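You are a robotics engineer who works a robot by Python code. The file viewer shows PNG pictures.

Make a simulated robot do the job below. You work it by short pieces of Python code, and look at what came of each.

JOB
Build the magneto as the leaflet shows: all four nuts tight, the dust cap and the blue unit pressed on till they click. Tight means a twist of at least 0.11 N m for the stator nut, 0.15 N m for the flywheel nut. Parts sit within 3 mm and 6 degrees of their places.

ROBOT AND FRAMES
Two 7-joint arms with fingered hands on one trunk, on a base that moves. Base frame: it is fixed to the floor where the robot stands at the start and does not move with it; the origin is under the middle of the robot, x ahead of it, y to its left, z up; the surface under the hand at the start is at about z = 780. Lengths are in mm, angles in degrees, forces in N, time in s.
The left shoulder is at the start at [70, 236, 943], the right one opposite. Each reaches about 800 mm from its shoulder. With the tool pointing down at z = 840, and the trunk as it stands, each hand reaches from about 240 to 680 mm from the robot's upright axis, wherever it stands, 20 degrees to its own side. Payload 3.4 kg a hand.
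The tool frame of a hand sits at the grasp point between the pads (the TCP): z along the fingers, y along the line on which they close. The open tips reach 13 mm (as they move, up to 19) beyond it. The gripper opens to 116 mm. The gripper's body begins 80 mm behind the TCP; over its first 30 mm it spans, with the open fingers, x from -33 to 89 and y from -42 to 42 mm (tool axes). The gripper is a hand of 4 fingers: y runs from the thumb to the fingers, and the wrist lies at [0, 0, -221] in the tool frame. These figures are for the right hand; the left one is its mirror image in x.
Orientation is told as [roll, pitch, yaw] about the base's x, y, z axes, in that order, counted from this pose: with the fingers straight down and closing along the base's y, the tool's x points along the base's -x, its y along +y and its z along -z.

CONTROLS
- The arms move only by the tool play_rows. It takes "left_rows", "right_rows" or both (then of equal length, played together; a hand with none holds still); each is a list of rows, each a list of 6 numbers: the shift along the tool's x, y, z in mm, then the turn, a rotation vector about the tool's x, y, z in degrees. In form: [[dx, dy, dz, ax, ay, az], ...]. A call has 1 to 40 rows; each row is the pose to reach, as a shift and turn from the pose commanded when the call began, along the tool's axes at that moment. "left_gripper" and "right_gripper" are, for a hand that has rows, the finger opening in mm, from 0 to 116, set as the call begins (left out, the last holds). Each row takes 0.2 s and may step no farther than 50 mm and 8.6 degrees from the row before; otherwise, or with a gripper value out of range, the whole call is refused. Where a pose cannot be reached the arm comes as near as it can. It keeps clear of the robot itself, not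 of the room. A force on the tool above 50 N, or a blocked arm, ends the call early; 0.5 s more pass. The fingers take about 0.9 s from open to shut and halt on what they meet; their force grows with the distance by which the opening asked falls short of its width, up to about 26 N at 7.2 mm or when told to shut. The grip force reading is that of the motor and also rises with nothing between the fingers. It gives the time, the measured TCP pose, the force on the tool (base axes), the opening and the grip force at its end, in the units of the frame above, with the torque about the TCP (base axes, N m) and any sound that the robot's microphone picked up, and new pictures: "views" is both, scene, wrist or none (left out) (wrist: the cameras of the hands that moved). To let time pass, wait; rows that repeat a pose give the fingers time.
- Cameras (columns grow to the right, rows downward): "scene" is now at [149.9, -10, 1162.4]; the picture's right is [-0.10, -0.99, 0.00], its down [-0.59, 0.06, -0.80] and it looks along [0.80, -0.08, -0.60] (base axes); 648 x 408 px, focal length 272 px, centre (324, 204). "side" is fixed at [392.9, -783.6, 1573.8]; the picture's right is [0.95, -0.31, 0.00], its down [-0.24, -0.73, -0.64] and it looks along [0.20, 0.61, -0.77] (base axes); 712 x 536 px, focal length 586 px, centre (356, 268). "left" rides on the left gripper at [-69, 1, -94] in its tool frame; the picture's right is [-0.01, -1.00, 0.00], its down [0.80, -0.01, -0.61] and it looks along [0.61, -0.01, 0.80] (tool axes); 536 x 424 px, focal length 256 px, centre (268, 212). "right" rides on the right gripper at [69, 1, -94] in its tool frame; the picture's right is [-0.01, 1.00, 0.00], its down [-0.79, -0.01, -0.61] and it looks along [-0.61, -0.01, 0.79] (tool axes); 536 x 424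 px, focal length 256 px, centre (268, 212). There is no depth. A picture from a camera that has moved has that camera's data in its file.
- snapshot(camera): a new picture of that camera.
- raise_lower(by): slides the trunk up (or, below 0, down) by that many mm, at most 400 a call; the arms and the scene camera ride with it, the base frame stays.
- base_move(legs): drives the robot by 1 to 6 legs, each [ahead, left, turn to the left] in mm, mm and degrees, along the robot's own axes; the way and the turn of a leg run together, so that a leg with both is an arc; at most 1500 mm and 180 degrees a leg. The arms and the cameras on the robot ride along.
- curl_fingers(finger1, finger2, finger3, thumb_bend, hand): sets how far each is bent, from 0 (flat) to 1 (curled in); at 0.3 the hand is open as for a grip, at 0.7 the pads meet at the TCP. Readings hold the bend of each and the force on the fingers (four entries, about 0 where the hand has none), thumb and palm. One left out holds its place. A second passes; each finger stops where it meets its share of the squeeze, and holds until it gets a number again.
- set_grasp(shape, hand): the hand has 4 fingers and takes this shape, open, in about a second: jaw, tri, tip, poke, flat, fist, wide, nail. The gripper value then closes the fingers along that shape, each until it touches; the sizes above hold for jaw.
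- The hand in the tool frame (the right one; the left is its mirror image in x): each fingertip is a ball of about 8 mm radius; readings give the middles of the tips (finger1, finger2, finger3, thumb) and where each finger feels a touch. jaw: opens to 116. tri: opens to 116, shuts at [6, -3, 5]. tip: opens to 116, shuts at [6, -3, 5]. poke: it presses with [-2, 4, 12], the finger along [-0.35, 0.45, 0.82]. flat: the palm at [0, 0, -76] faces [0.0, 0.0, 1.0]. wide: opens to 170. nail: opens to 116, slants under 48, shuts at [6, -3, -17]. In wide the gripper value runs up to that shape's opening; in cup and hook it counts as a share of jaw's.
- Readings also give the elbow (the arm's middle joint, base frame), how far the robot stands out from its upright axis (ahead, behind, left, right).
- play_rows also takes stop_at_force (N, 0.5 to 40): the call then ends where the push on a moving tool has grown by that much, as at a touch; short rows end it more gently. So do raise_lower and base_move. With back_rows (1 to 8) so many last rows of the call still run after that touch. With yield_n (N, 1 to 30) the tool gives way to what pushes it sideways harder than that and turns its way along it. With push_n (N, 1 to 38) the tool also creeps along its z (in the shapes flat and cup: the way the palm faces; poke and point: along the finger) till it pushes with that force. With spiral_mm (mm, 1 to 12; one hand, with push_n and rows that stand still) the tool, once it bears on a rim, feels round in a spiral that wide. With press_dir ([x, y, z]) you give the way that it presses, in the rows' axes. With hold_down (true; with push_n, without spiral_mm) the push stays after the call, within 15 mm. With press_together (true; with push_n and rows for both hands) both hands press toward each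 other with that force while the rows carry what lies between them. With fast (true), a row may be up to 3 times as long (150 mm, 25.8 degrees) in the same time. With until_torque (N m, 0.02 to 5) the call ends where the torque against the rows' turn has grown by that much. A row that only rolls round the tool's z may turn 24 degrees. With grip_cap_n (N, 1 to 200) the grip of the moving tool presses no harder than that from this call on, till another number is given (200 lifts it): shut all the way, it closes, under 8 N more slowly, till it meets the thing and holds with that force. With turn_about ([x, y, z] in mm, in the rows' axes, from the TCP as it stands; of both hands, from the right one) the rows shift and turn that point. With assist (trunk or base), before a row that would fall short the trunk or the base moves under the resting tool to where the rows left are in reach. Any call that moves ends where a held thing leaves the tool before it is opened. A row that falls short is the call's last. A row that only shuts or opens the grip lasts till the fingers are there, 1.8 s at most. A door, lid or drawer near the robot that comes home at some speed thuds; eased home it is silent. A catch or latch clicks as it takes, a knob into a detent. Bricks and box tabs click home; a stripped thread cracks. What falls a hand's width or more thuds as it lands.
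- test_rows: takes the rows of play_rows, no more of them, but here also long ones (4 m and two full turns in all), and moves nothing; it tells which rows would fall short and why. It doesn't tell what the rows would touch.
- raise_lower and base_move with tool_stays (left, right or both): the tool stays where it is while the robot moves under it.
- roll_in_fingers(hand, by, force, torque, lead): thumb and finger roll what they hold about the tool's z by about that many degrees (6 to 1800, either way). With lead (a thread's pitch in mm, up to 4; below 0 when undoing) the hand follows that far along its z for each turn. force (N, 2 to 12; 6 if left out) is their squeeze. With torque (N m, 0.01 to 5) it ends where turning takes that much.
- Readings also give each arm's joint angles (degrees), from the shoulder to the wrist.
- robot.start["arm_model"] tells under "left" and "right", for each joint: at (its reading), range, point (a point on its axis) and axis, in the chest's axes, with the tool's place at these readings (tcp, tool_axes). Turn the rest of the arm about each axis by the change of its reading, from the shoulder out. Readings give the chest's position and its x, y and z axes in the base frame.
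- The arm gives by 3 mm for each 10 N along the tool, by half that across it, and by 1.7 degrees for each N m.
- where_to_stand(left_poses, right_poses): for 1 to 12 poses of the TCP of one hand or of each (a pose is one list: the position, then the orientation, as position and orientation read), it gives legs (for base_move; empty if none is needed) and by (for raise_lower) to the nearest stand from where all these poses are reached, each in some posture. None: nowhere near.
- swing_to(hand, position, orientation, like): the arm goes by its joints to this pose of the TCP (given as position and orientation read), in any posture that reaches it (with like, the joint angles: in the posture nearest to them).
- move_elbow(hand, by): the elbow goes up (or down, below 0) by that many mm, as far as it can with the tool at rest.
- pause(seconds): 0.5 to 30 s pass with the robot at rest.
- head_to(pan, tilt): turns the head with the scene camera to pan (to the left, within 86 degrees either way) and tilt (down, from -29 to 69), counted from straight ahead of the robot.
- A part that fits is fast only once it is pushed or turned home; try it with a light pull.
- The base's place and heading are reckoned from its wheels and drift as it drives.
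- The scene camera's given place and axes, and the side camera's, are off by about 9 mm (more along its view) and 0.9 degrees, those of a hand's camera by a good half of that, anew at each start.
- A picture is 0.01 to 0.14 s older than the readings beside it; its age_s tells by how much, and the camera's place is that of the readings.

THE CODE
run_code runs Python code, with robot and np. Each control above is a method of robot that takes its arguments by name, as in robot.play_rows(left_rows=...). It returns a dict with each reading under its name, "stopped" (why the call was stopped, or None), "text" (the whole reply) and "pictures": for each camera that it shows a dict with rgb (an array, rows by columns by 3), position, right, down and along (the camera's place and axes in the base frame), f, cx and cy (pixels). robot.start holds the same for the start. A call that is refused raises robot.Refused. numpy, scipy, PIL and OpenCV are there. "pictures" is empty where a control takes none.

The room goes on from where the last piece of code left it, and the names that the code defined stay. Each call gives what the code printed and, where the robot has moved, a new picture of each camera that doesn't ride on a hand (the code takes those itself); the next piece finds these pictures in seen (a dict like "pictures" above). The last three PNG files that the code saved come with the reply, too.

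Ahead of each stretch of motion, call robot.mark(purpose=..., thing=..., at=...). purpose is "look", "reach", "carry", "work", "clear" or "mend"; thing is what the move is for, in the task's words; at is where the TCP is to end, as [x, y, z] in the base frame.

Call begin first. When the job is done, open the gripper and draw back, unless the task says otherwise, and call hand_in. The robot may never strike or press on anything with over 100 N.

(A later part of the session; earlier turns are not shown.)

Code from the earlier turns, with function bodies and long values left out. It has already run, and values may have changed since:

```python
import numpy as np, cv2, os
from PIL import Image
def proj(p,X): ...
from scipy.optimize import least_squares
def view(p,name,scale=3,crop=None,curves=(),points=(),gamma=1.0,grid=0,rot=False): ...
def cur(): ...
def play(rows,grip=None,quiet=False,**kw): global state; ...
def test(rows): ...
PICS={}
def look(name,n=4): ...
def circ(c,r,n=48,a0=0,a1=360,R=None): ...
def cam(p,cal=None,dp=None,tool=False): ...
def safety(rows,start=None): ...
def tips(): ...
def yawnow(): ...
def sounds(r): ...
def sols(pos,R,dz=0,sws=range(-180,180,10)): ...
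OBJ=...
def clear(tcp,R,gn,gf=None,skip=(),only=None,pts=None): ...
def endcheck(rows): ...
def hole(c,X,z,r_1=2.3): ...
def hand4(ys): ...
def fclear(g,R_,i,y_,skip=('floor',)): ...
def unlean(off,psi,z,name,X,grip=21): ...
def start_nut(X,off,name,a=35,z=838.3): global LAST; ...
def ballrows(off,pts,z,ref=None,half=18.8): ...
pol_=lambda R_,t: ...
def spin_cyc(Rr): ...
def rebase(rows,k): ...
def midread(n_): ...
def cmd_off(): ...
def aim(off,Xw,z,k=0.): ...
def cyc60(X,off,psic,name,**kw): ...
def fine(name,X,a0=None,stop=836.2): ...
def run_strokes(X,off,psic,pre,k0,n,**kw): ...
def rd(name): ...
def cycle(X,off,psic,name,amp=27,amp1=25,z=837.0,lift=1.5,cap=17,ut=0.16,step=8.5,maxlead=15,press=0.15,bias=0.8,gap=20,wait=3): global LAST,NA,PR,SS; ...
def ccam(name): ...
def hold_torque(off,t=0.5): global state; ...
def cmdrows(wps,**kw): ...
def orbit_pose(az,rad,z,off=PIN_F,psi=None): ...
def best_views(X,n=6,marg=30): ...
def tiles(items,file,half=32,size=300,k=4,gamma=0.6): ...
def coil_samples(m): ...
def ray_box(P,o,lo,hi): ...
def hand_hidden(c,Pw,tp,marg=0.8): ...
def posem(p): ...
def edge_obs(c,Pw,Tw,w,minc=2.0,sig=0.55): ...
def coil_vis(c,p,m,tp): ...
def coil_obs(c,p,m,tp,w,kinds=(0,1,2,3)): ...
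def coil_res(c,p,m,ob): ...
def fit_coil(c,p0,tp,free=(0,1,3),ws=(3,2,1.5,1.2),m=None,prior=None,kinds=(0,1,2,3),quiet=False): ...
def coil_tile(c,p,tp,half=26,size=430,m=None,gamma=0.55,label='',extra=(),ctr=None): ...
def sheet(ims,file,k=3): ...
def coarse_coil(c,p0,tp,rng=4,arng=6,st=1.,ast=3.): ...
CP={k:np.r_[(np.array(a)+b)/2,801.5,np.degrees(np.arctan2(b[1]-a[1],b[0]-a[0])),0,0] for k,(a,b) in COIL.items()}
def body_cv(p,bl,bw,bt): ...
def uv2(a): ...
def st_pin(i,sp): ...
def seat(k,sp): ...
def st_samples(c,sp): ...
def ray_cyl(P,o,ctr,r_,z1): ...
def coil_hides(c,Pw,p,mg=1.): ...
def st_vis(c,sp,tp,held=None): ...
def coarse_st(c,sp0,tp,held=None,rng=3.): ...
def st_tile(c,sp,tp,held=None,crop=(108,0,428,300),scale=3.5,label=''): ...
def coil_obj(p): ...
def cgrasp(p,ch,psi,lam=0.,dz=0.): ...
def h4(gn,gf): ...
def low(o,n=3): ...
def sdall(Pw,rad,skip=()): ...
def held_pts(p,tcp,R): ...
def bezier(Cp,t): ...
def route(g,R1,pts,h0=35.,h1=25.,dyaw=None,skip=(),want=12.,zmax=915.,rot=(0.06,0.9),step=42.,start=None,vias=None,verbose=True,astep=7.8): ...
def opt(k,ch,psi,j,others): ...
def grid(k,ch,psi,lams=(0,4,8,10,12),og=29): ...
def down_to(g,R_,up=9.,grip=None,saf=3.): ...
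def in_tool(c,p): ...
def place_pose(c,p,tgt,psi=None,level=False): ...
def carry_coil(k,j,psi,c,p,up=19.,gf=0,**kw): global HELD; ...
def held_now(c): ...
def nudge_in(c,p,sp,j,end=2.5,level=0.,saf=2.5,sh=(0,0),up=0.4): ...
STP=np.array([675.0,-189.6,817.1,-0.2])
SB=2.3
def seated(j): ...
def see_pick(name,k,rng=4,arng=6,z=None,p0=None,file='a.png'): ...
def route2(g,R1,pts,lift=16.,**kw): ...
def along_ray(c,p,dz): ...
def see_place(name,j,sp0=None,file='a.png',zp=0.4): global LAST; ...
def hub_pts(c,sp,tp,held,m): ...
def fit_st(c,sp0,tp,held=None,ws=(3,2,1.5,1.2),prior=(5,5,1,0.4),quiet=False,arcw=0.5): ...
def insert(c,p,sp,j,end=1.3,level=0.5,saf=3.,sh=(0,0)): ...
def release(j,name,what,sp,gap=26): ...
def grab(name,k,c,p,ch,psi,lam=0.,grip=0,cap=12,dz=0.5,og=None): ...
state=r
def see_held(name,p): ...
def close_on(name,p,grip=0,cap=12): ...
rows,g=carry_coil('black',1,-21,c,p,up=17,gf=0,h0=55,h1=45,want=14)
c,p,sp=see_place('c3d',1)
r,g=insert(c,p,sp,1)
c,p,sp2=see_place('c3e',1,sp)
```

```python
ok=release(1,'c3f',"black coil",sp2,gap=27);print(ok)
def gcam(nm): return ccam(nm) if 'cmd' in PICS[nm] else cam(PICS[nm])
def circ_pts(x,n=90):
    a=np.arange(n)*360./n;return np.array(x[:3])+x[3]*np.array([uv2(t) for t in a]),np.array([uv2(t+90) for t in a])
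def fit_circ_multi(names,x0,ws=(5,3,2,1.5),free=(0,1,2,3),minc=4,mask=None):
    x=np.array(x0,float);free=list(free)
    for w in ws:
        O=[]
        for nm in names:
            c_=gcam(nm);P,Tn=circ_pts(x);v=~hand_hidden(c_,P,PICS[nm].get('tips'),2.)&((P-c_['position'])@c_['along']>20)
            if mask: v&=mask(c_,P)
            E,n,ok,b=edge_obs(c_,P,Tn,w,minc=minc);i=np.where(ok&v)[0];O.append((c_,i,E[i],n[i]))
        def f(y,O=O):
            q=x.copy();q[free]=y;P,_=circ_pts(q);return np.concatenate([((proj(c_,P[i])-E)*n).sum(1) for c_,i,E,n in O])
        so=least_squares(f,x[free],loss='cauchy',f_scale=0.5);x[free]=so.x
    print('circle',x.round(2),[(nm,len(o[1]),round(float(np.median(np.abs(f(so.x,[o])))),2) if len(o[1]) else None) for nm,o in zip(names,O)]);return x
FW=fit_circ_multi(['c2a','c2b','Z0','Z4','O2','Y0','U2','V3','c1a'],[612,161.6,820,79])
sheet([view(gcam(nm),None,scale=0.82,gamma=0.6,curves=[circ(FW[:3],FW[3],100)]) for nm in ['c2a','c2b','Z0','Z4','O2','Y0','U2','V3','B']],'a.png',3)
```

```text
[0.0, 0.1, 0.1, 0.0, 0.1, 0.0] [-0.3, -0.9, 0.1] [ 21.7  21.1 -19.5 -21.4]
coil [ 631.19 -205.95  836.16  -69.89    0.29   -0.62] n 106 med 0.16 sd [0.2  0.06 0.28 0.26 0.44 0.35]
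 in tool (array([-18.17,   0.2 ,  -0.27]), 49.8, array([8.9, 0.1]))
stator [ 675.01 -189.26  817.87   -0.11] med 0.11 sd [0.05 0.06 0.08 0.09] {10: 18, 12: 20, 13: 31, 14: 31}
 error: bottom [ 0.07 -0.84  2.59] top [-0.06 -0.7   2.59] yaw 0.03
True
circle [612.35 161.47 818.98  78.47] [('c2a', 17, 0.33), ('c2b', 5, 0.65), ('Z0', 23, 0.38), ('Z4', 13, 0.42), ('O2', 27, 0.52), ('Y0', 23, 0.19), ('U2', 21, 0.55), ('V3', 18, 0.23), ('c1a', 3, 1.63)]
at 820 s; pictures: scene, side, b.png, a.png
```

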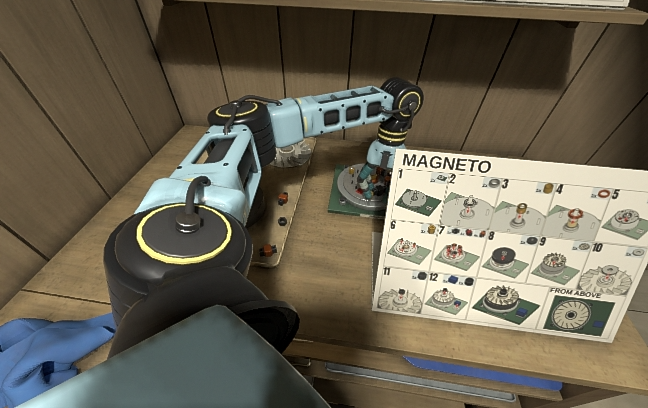

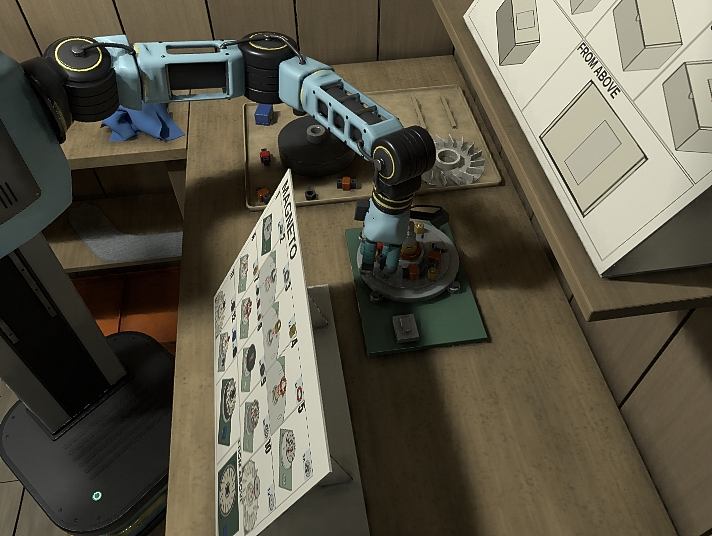

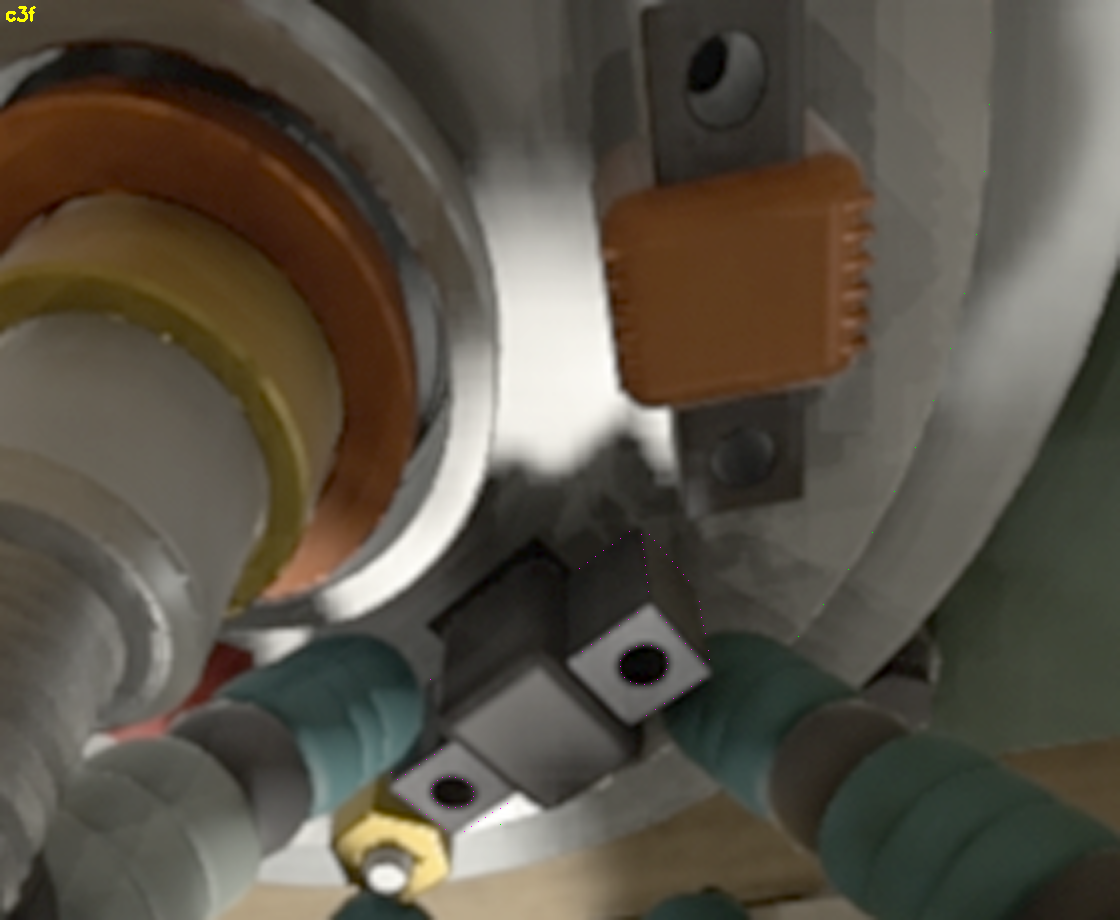

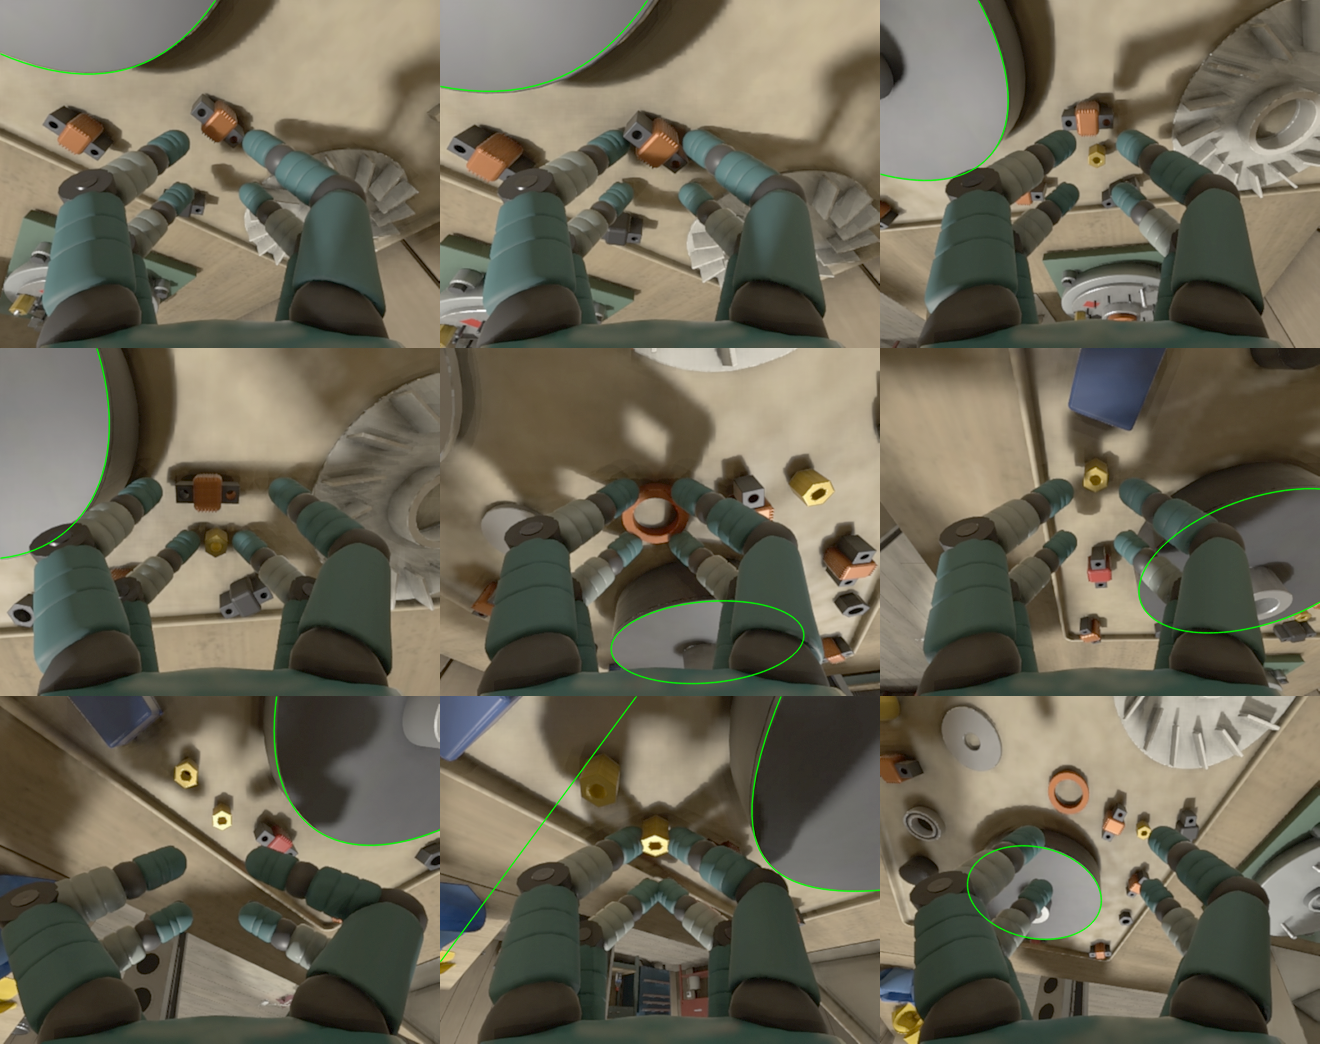

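```python
OBJ['fly']=[('cyl',FW[:2],78.6,783,819.2),('cyl',FW[:2],18,783,840)]
c_=gcam('c3a');q=fit_coil(c_,coarse_coil(c_,CP['o3'],None),None,free=(0,1,2,3),prior=(9,9,0.3,9,1,1))
CP['o3'][:4]=(637.0,37.6,800.8,159.6);OBJ['o3']=coil_obj(CP['o3'])
grid('o3',-1,-69,lams=(0,4,8));grid('o3',1,28,lams=(8,10))
for ch,lam in ((-1,0),(-1,5),(-1,8),(1,8),(1,10)):
    p_=seat(4,STP);p_[2]+=SB;g_,R2,p2=cgrasp(p_,ch,p_[3]-90+138.5*ch,lam)
    print(ch,lam,'%.0f'%p2,[low(clear(g_,R2,0,pts=h4(*gg)),2) for gg in ((20,0),(26,26))])
```

```text
coil [636.46  37.88 801.35 159.82   0.     0.  ] n 119 med 0.22 sd [0.3  0.09 0.3  0.17]
o3 -1 -69 lam 0 open [(-0.6, 'fly', 1), (13.3, 'rim', 3)] idle [(22, -0.9, 'fly'), (18, -1.0, 'fly'), (13, -1.2, 'fly'), (6, -1.3, 'fly'), (0, -1.4, 'fly')]
o3 -1 -69 lam 4 open [(0.2, 'fly', 1), (13.1, 'rim', 3)] idle [(22, 0.3, 'fly'), (18, 0.2, 'fly'), (13, 0.1, 'fly'), (6, -0.1, 'fly'), (0, -0.1, 'fly')]
o3 -1 -69 lam 8 open [(0.4, 'fly', 1), (12.8, 'rim', 3)] idle [(22, 0.5, 'fly'), (18, 0.7, 'fly'), (13, 0.9, 'fly'), (6, 1.3, 'fly'), (0, 1.3, 'fly')]
o3 1 28 lam 8 open [(0.8, 'fly', 0), (0.8, 'rim', 2)] idle [(22, -0.6, 'rim'), (18, -1.8, 'rim'), (13, -1.1, 'rim'), (6, -0.2, 'rim'), (0, 0.4, 'rim')]
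o3 1 28 lam 10 open [(0.4, 'fly', 0), (1.9, 'rim', 2)] idle [(22, -0.5, 'rim'), (18, -0.6, 'rim'), (13, -0.2, 'rim'), (6, 0.7, 'rim'), (0, 1.6, 'rim')]
-1 0 241 [[(1.6, 'nL', 2), (2.1, 'shaft', 3)], [(-0.2, 'nL', 2), (1.2, 'shaft', 3)]]
-1 5 241 [[(2.1, 'shaft', 3), (2.4, 'nL', 2)], [(-0.2, 'nL', 2), (1.2, 'shaft', 3)]]
-1 8 241 [[(2.1, 'shaft', 3), (2.8, 'pins', 0)], [(0.2, 'nL', 2), (1.3, 'shaft', 3)]]
1 8 518 [[(-0.3, 'nL', 3), (1.3, 'shaft', 0)], [(-0.8, 'nL', 3), (0.3, 'shaft', 0)]]
1 10 518 [[(-0.4, 'nL', 3), (1.3, 'shaft', 0)], [(-0.9, 'nL', 3), (0.3, 'shaft', 0)]]
at 820 s; pictures: none, as the robot has not moved
```

```python
g,R_,ps=cgrasp(CP['o3'],-1,-69,8)
rows=route2(g+[0,0,26],R_,h4(30,30)[0],lift=18,h0=30,dyaw=ps-yawnow())
robot.mark(purpose="reach",thing="orange coil (third)",at=g.round().tolist())
r=play(rows+[rows[-1]]);sounds(r);print(tips()[:,1])
c,p=see_pick('c4a','o3')
```

```text
route rows 9 slack -0.1 mid-clear 15.6 len 266 zmax 869 ends 7.0 2.7 safety (71, 51)  mid [[620.0, -123.0, 867.0], [625.0, -54.0, 853.0], [629.0, 15.0, 841.0]]
every row is in reach [0.9 0.9 1.8]
stopped: None | clock 822.8 | position [630.9, 54.4, 832.8] | orientation [-0.2, 7.7, -68.9] | ft_force [0.2, 0.7, 0.4] | moment [-0.01, -0.01, 0.01] | finger_gap 25.6 | grasp_force 0.0 | joint angles [62.4, 110.1, -77.1, 105.1, -86.3, 82.4, -104.6] | elbow [444.0, 248.8, 1125.5]
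    left joints allow a turn about the tool's z of : [60.0, -270.0]
[ 21.7  22.7 -21.1 -21.4]
coil [636.35  37.18 798.69 159.33   0.     0.  ] n 115 med 0.21 sd [0.08 0.17 0.3  0.17]
 in tool (array([-22.9 ,   0.28,  28.86]), -48.4, array([ 7.8, -0.2]))
at 823 s; pictures: scene, side, a.png
```

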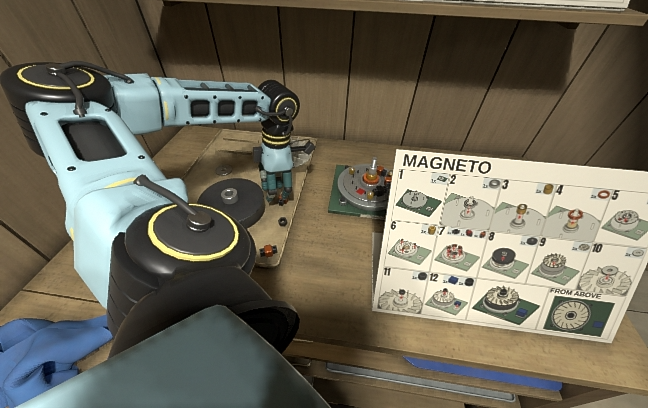

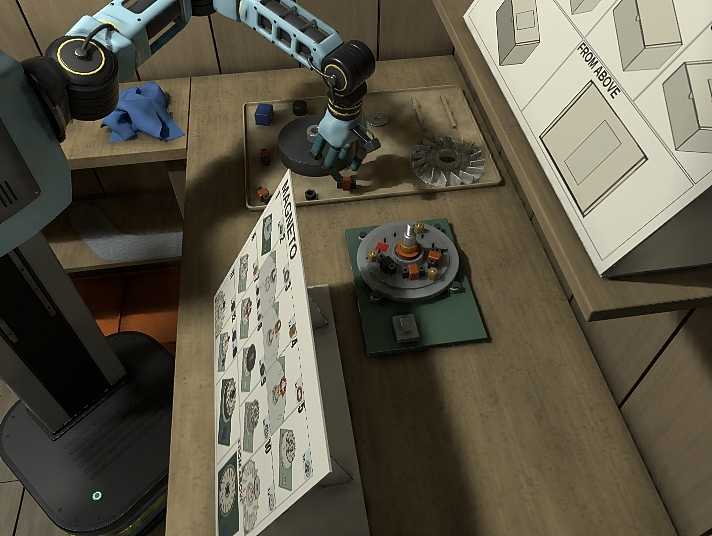

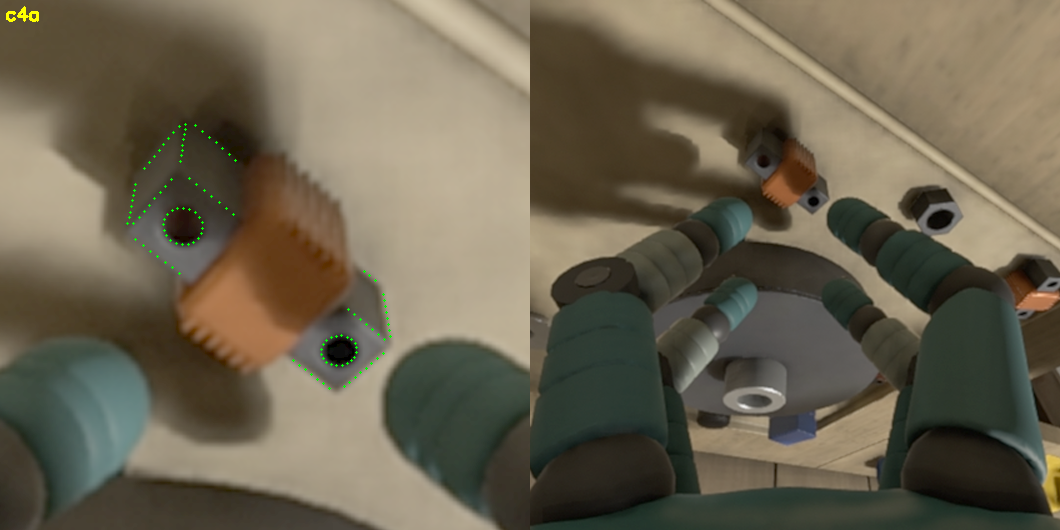

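```python
c,p,ok=grab('c4','o3',c,p,-1,-69,lam=8,grip=0,og=29,dz=0.9)
if ok:
    rows,g=carry_coil('o3',4,-119,c,p,up=17,gf=0,h0=55,h1=45,want=14);print(endcheck(rows))
```

```text
t 824.6 [630.0, 53.9, 802.8] [0.3, -0.5, -0.5] [0.0, 0.0, 0.1, 0.0, 0.0, 0.0] None
coil [637.91  36.95 801.2  159.3    0.     0.  ] n 108 med 0.18 sd [0.05 0.15 0.19 0.18]
 in tool (array([-18.  ,   1.06,  -0.9 ]), -48.7, array([8.2, 0.2]))
 pinch error [ 0.2  0.7 -1.8]
[11.4, 0.1, 0.0, 0.0, 11.6, 0.0] [[-18.1, 12.2, 4.3], None, None, [-18.6, -13.9, 3.9]] [-0.1, 0.2, -0.3]
coil [636.16  35.06 803.02 160.05  -1.38   2.02] n 93 med 0.15 sd [0.08 0.23 0.31 0.28 0.49 0.39]
 in tool (array([-18.41,  -1.26,  -2.52]), -49.7, array([ 8.5, -2.2]))
route rows 9 slack -0.7 mid-clear 13.4 len 256 zmax 866 ends 1.8 3.7 safety (59, 132) every row is in reach mid [[661.0, -7.0, 838.0], [690.0, -62.0, 859.0], [715.0, -123.0, 866.0]]
[ 0.4 -0.8  0.2]
at 827 s; pictures: scene, side, a.png
```

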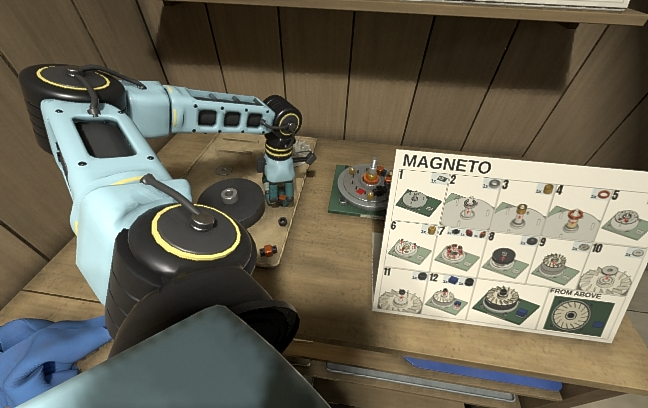

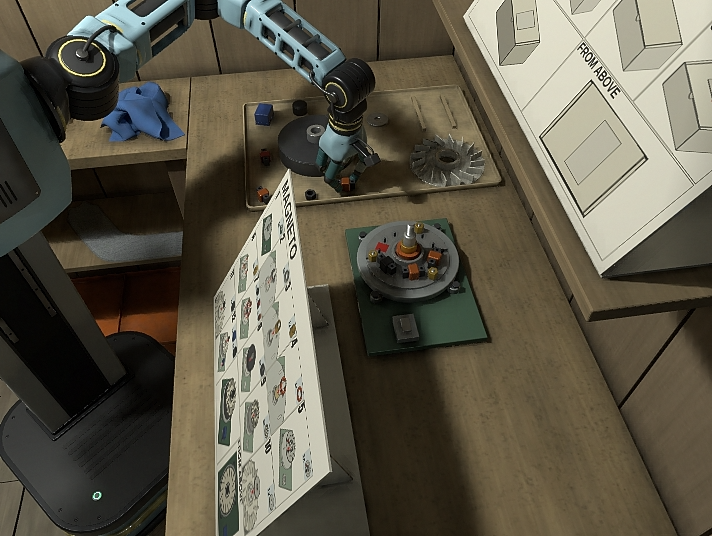

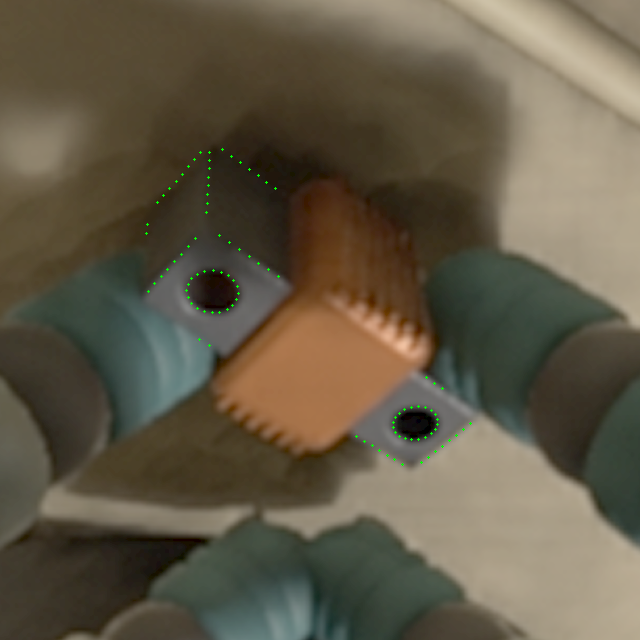

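```python
robot.mark(purpose="carry",thing="orange coil (third) to its pin pair",at=g.round().tolist())
r=play(rows+[rows[-1]]);sounds(r);print(state['left_finger forces'])
c,p,sp=see_place('c4d',4,zp=0.8)
```

```text
stopped: None | clock 829.2 | position [728.2, -159.1, 851.4] | orientation [0.2, 8.4, -119.4] | ft_force [0.6, 0.0, -1.3] | moment [0.03, -0.02, -0.03] | finger_gap 15.0 | grasp_force 12.1 | joint angles [71.7, 61.6, -64.3, 62.1, -109.7, 97.8, -153.5] | elbow [520.8, 48.9, 1056.7]
    left_touch : [[-17.7, 12.2, 4.1], None, None, [-19.0, -14.1, 4.2]]
    left joints allow a turn about the tool's z of : [20.0, -330.0]
[12.1, 0.1, 0.0, 0.0, 12.1, 0.0]
coil [ 718.11 -173.56  849.1   111.7    -2.26    2.28] n 85 med 0.17 sd [0.16 0.23 0.37 0.32 0.44 0.45]
 in tool (array([-18.46,  -1.06,  -2.14]), -51.6, array([ 8., -3.]))
stator [ 674.94 -189.17  817.03   -0.26] med 0.15 sd [0.05 0.06 0.13 0.06] {0: 7, 1: 18, 8: 9, 12: 17, 13: 35, 14: 36}
 error: bottom [ 0.19 -0.61 16.39] top [-0.62 -0.26 16.37] yaw 1.77
at 829 s; pictures: scene, side, a.png
```

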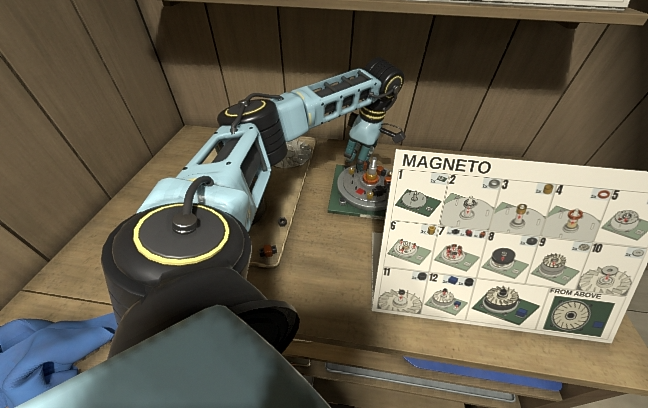

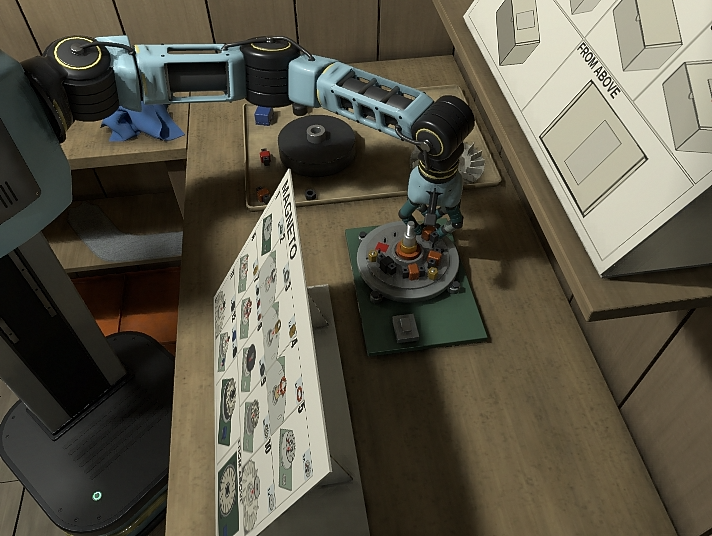

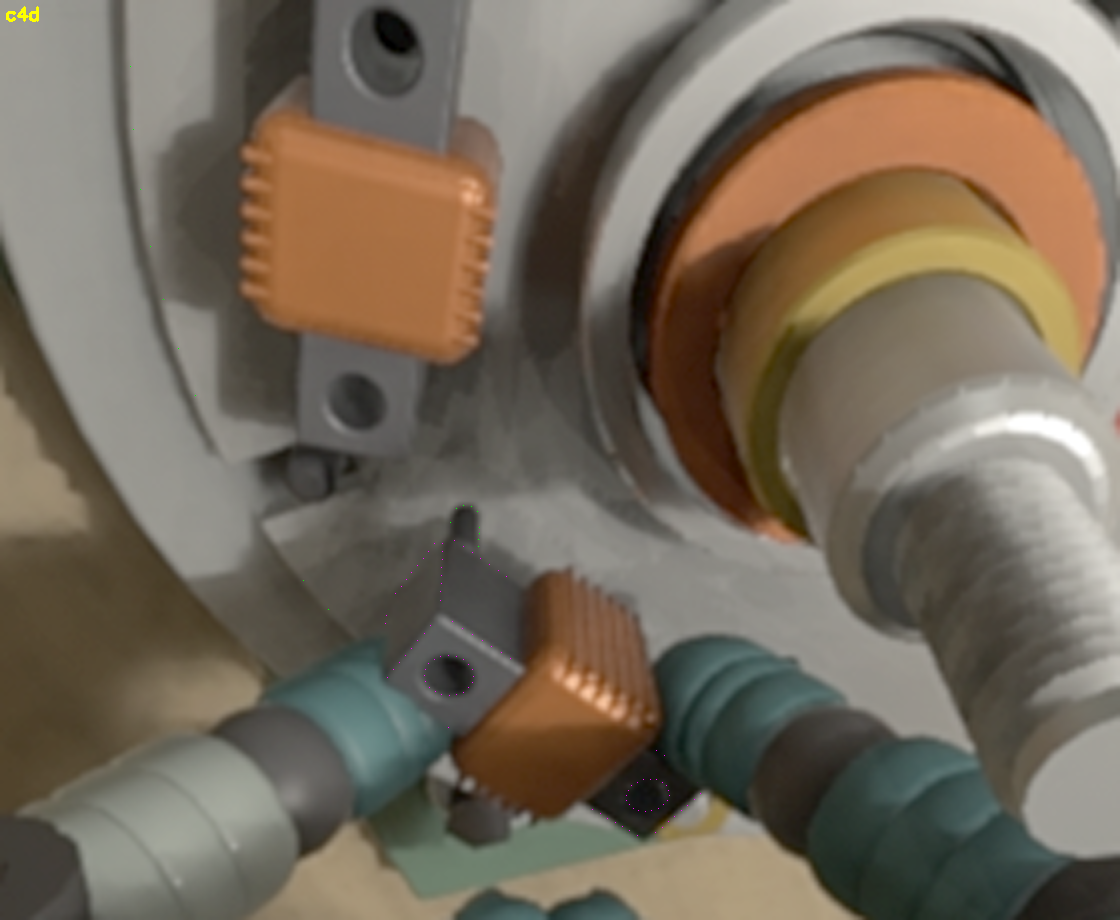

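```python
r,g=insert(c,p,sp,4,level=0.7)
c,p,sp2=see_place('c4e',4,sp)
```

```text
t 831.2 above seat 1.8 [-0.3, -2.0, 0.4] [-0.03, 0.0, -0.01] [12.7, 0.1, 0.1, 0.0, 12.6, 0.1] stopped in row 7 (left hand): the force on the tool changed by as much as was asked; the commanded pose now lies on the row's line, as far along as the tool got
coil [ 718.45 -174.94  837.2   110.32   -0.76    1.28] n 92 med 0.16 sd [0.1  0.14 0.22 0.24 0.33 0.28]
 in tool (array([-18.53,  -1.1 ,  -2.6 ]), -51.7, array([ 8.1, -3.2]))
stator [ 674.7  -190.34  817.02   -0.27] med 0.11 sd [0.07 0.07 0.14 0.07] {1: 18, 12: 7, 13: 33, 14: 32}
 error: bottom [ 0.27 -0.71  4.48] top [-0.04 -0.46  4.48] yaw 0.41
at 831 s; pictures: scene, side, a.png
```

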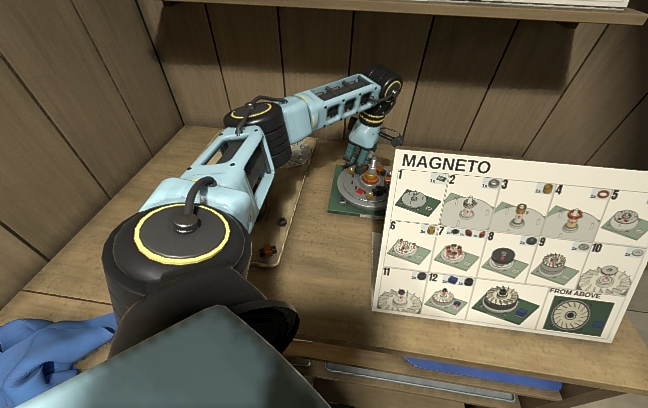

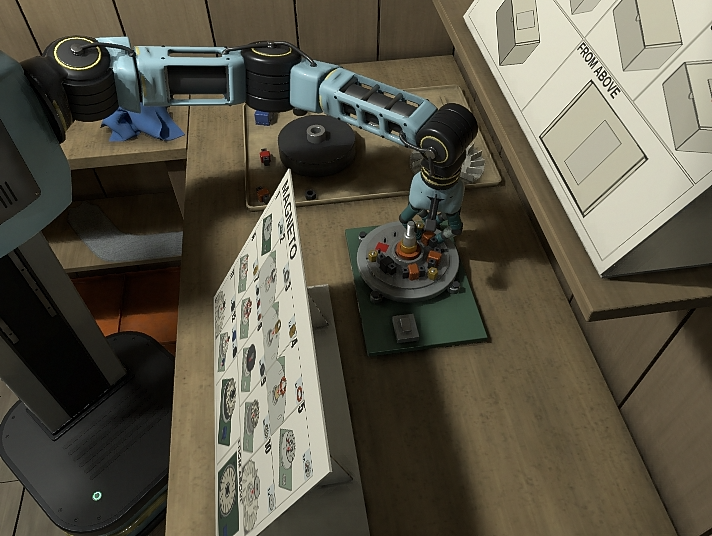

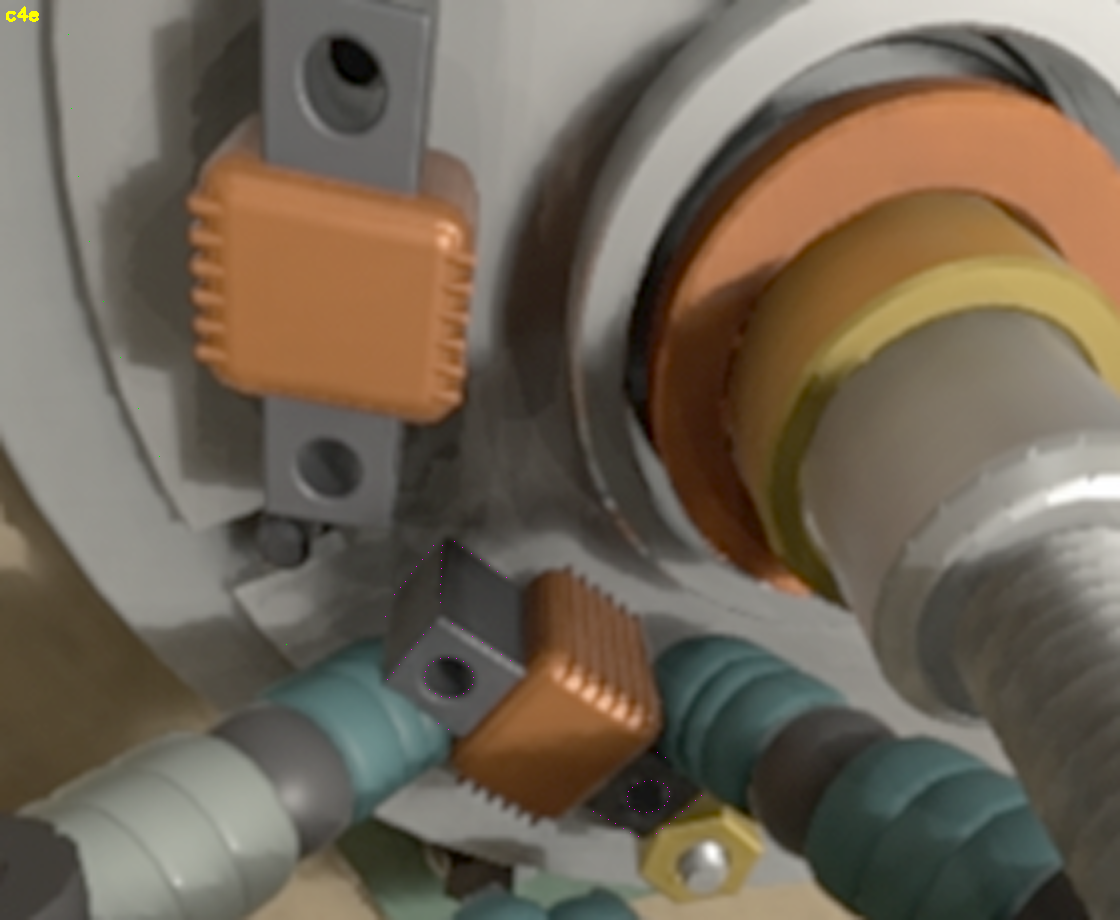

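```python
def release(j,name,what,sp,gap=26):
    robot.mark(purpose="clear",thing=what,at=(cur()[0]+[0,0,30]).round().tolist())
    r=play([[0.]*6]*3,grip=gap,quiet=True);sounds(r);print(state['left_finger forces'],state['left_ft_force'],tips()[:,1])
    c,p,s_=see_place(name,j,sp,file='b.png',zp=3);seated(j);return max(state['left_finger forces'])<2.5 and p[2]-seat(j,s_)[2]<SB+1.5
ok=release(4,'c4f',"orange coil (third)",sp2,gap=26);print(ok)
c_=gcam('c4a');print(proj(c_,CP['o4'][:3]))
grid('o4',-1,-122,lams=(0,4,8),og=28);grid('o4',-1,58,lams=(0,8,12),og=28)
```

```text
[0.0, 0.0, 0.1, 0.1, 0.7, 0.0] [-0.6, 0.4, -0.1] [ 21.4  20.3 -20.1 -21.5]
coil [ 717.88 -175.21  836.53  109.89   -1.96    1.18] n 104 med 0.18 sd [0.12 0.16 0.27 0.27 0.34 0.33]
 in tool (array([-19.23,  -0.95,  -2.36]), -51.2, array([ 7.1, -4. ]))
stator [ 674.46 -190.88  817.34   -0.17] med 0.13 sd [0.07 0.07 0.14 0.07] {1: 18, 12: 11, 13: 33, 14: 34}
 error: bottom [ 0.27 -0.4   3.5 ] top [-0.34 -0.27  3.49] yaw -0.13
True
[461.27 243.23]
o4 -1 -122 lam 0 open [(-0.3, 'rim', 3), (37.0, 'fly', 1)] idle [(22, 2.2, 'rim'), (18, 2.2, 'rim'), (13, 2.2, 'rim'), (6, 2.2, 'rim'), (0, 2.2, 'rim')]
o4 -1 -122 lam 4 open [(-0.3, 'rim', 3), (39.9, 'fly', 1)] idle [(22, 2.1, 'rim'), (18, 2.1, 'rim'), (13, 2.1, 'rim'), (6, 2.1, 'rim'), (0, 2.1, 'rim')]
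o4 -1 -122 lam 8 open [(-0.3, 'rim', 3), (41.6, 'fly', 1)] idle [(22, 2.0, 'rim'), (18, 2.0, 'rim'), (13, 2.0, 'rim'), (6, 2.0, 'rim'), (0, 2.0, 'rim')]
o4 -1 58 lam 0 open [(-2.8, 'rim', 1), (44.5, 'fnut', 3)] idle [(22, -3.6, 'rim'), (18, -4.3, 'rim'), (13, -4.2, 'rim'), (6, -3.7, 'rim'), (0, -3.1, 'rim')]
o4 -1 58 lam 8 open [(0.3, 'rim', 0), (42.9, 'fnut', 3)] idle [(22, 1.1, 'rim'), (18, 0.0, 'rim'), (13, -1.3, 'rim'), (6, -1.2, 'rim'), (0, -0.7, 'rim')]
o4 -1 58 lam 12 open [(0.3, 'rim', 0), (41.7, 'fnut', 3)] idle [(22, 1.6, 'rim'), (18, 0.9, 'rim'), (13, 1.0, 'rim'), (6, 1.2, 'rim'), (0, 1.4, 'rim')]
at 833 s; pictures: scene, side, b.png
```

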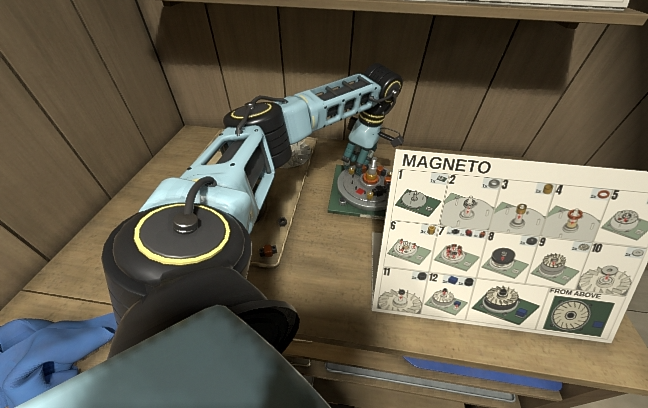

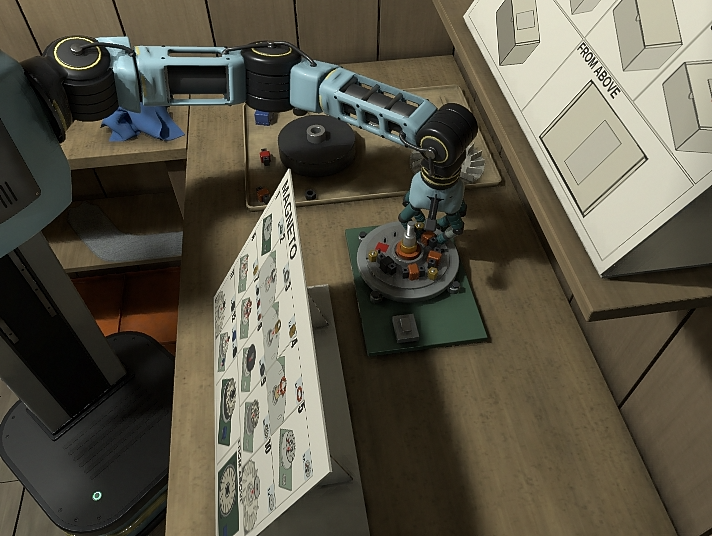

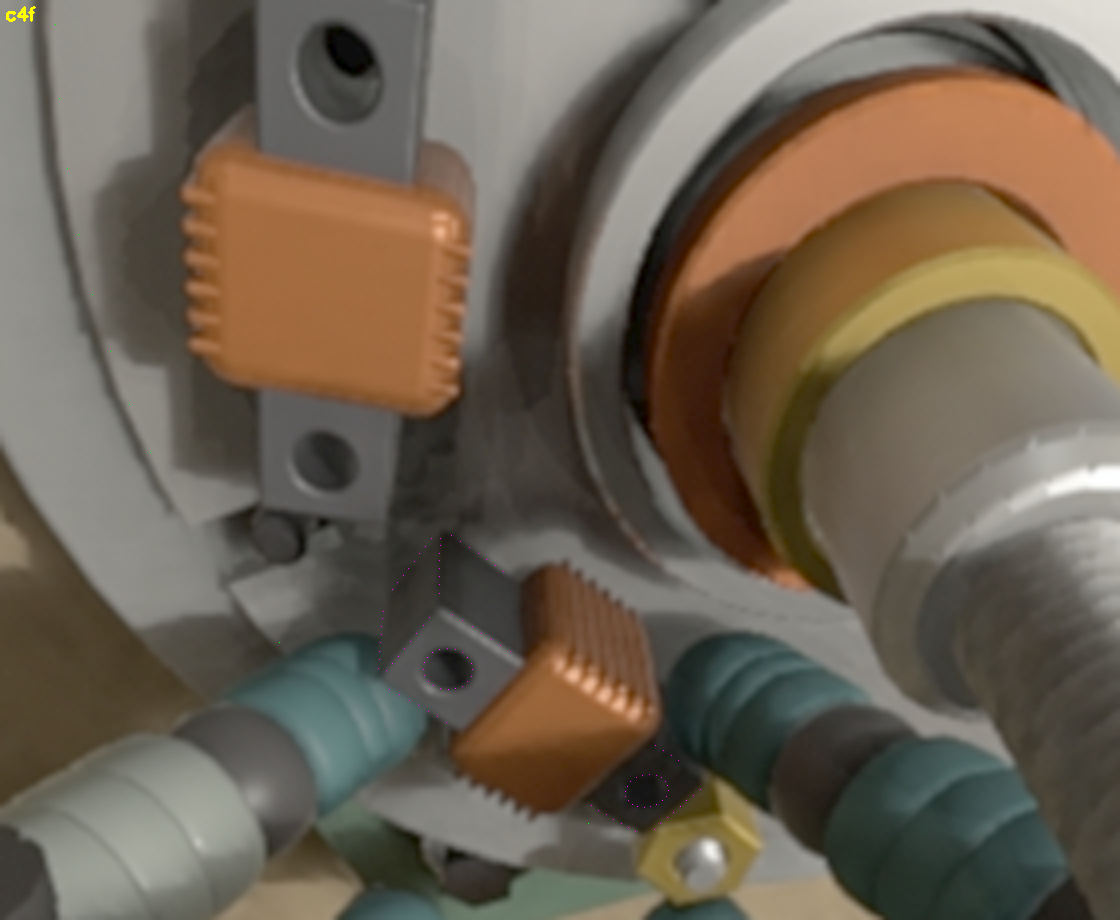

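```python
c_=gcam('c4a');q=fit_coil(c_,coarse_coil(c_,CP['o4'],PICS['c4a']['tips']),PICS['c4a']['tips'],free=(0,1,2,3),prior=(9,9,0.3,9,1,1))
Image.fromarray(coil_tile(c_,q,PICS['c4a']['tips'],size=600,half=45)).save('a.png')
g,R_,ps=cgrasp(CP['o4'],-1,-122,0)
rows=route(g+[0,0,26],R_,h4(30,30)[0],h0=50,dyaw=ps-yawnow())
w=robot.test_rows(left_rows=rows);print(w['text'])
for sw,q_,e in sols(g,R_,sws=range(-180,180,20)): print(sw,np.round(q_),e.round())
print(robot.start['arm_model']['left'])
```

```text
coil [476.96  55.98 800.91 103.46   0.     0.  ] n 65 med 0.34 sd [0.65 0.21 0.37 0.89]
route rows 11 slack -0.4 mid-clear 10.7 len 366 zmax 867 ends 0.2 14.0 safety (59, 75) every row is in reach mid [[692.0, -103.0, 866.0], [606.0, -20.0, 853.0], [513.0, 53.0, 841.0]]
every row is in reach
left fingertips at the last pose, as now bent (base frame): [[491.0, 47.0, 822.0], [510.0, 80.0, 823.0], [476.0, 101.0, 823.0], [456.0, 69.0, 823.0]]
-180 [166.  25. 121. 142.   1.  10. 145.] [ 403.   69. 1318.]
-160 [148.  14. 123. 142.  66.  21.  86.] [ 404.  -20. 1302.]
-140 [131.   4. 121. 142.  83.  39.  77.] [ 396.  -99. 1259.]
-120 [114.  -6. 117. 142.  93.  57.  76.] [ 380. -158. 1192.]
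-100 [ 96. -13. 109. 142. 101.  74.  78.] [ 358. -190. 1110.]
-80 [ 76. -18.  99. 142. 109.  92.  83.] [ 333. -192. 1023.]
-60 [ 56. -20.  88. 142. 119. 108.  90.] [ 308. -162.  941.]
60 [ -53.   28.   60.  142. -119.  108. -160.] [283. 289. 942.]
80 [ 106.  143. -113.  142. -109.   92. -152.] [ 305.  321. 1024.]
100 [  82.  137. -102.  142. -100.   74. -148.] [ 329.  323. 1111.]
120 [  55.  136.  -88.  142.  -93.   56. -145.] [ 355.  293. 1193.]
140 [  28.  139.  -74.  142.  -83.   38. -146.] [ 377.  236. 1259.]
160 [   5.  146.  -64.  142.  -66.   21. -156.] [ 394.  158. 1303.]
{'at': [143.29, 26.05, -114.43, 59.74, -49.74, 115.16, -57.57], 'range': [[-66.0, 170.0], [-23.0, 147.0], [-147.0, 147.0], [2.0, 144.0], [-164.0, 164.0], [-115.0, 115.0], [-172.0, 172.0]], 'point': [[67.6, 169.4, 0.2], [67.6, 236.3, 0.2], [111.5, 272.3, 59.4], [230.3, 333.0, 199.7], [309.4, 308.6, 258.1], [466.7, 208.5, 346.5], [467.0, 208.5, 291.5]], 'axis': [[0.0, -1.0, 0.0002], [-0.8032, 0.0001, 0.5957], [-0.5352, -0.4394, -0.7215], [0.623, 0.3714, -0.6884], [-0.7624, 0.485, -0.4284], [0.536, 0.8442, 0.0019], [-0.004, 0.0003, 1.0]], 'slides': [False, False, False, False, False, False, False], 'tcp': [467.6, 208.4, 125.1], 'tool_axes': [[-1.0, -0.0003, -0.004], [-0.0003, 1.0, -0.0003], [0.004, -0.0003, -1.0]]}
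at 833 s; pictures: scene, side, a.png
```

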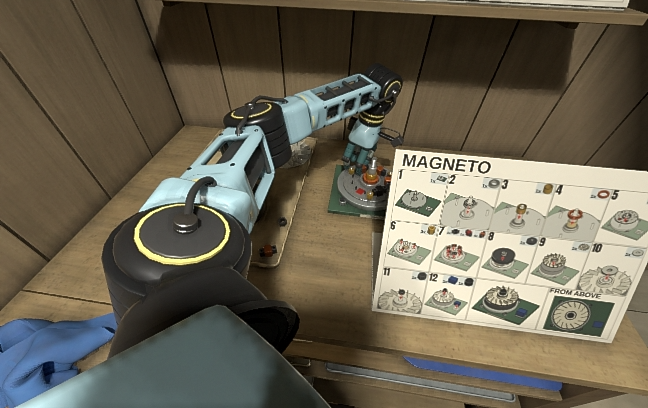

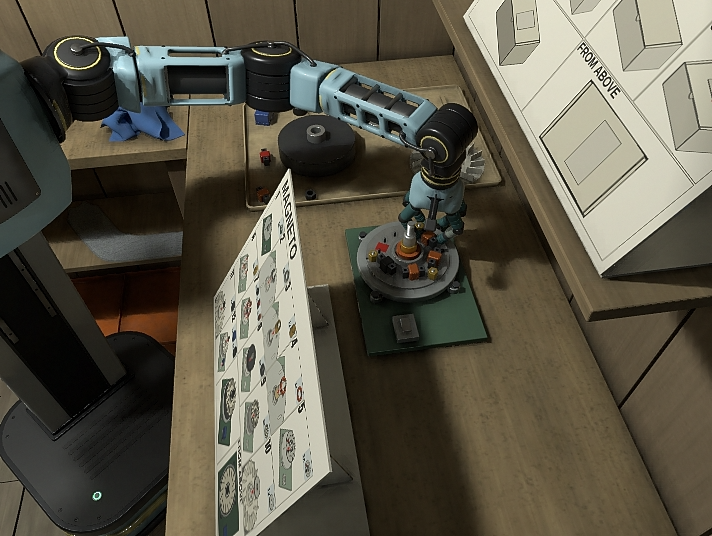

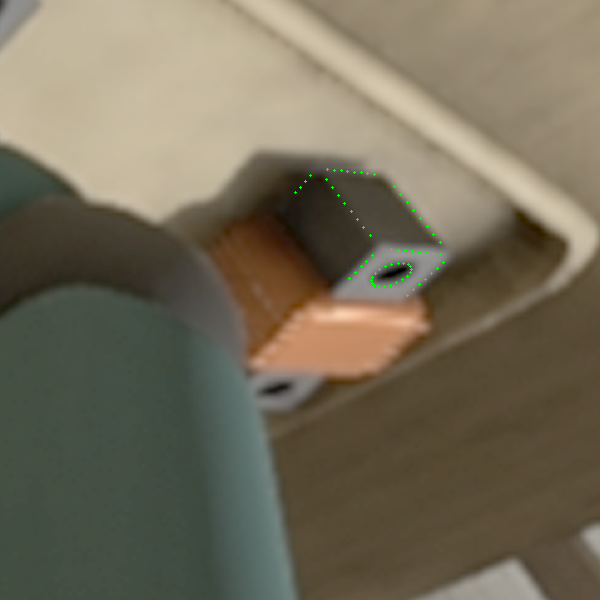

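```python
CP['o4'][:4]=(475,57,801,106);OBJ['o4']=coil_obj(CP['o4'])
g,R_,ps=cgrasp(CP['o4'],-1,-122,0)
rows=route2(g+[0,0,28],R_,h4(30,30)[0],lift=18,h0=35,dyaw=ps-yawnow())
robot.mark(purpose="reach",thing="orange coil (fourth)",at=g.round().tolist())
r=play(rows+[rows[-1]]);sounds(r);print(tips()[:,1])
c,p=see_pick('c5a','o4',rng=5)
```

```text
route rows 11 slack -0.1 mid-clear 15.8 len 347 zmax 869 ends 6.4 15.7 safety (56, 60)  mid [[676.0, -107.0, 866.0], [594.0, -26.0, 852.0], [511.0, 50.0, 841.0]]
every row is in reach [ 1.2 -0.1 -0.8]
stopped: None | clock 835.5 | position [484.8, 71.3, 828.9] | orientation [0.1, 0.2, -122.5] | ft_force [-0.4, -0.1, -0.6] | moment [0.03, 0.0, -0.01] | finger_gap 26.3 | grasp_force 0.0 | joint angles [60.9, 138.5, -85.4, 142.8, -89.0, 63.7, -148.9] | elbow [334.8, 304.7, 1184.4]
    left joints allow a turn about the tool's z of : [20.0, -320.0]
[ 21.4  21.1 -20.1 -20.8]
coil [477.1   56.97 800.43 105.23   0.     0.  ] n 114 med 0.27 sd [0.09 0.12 0.31 0.19]
 in tool (array([-17.56,   1.99,  28.35]), -47.7, array([0.2, 0.1]))
at 836 s; pictures: scene, side, a.png
```

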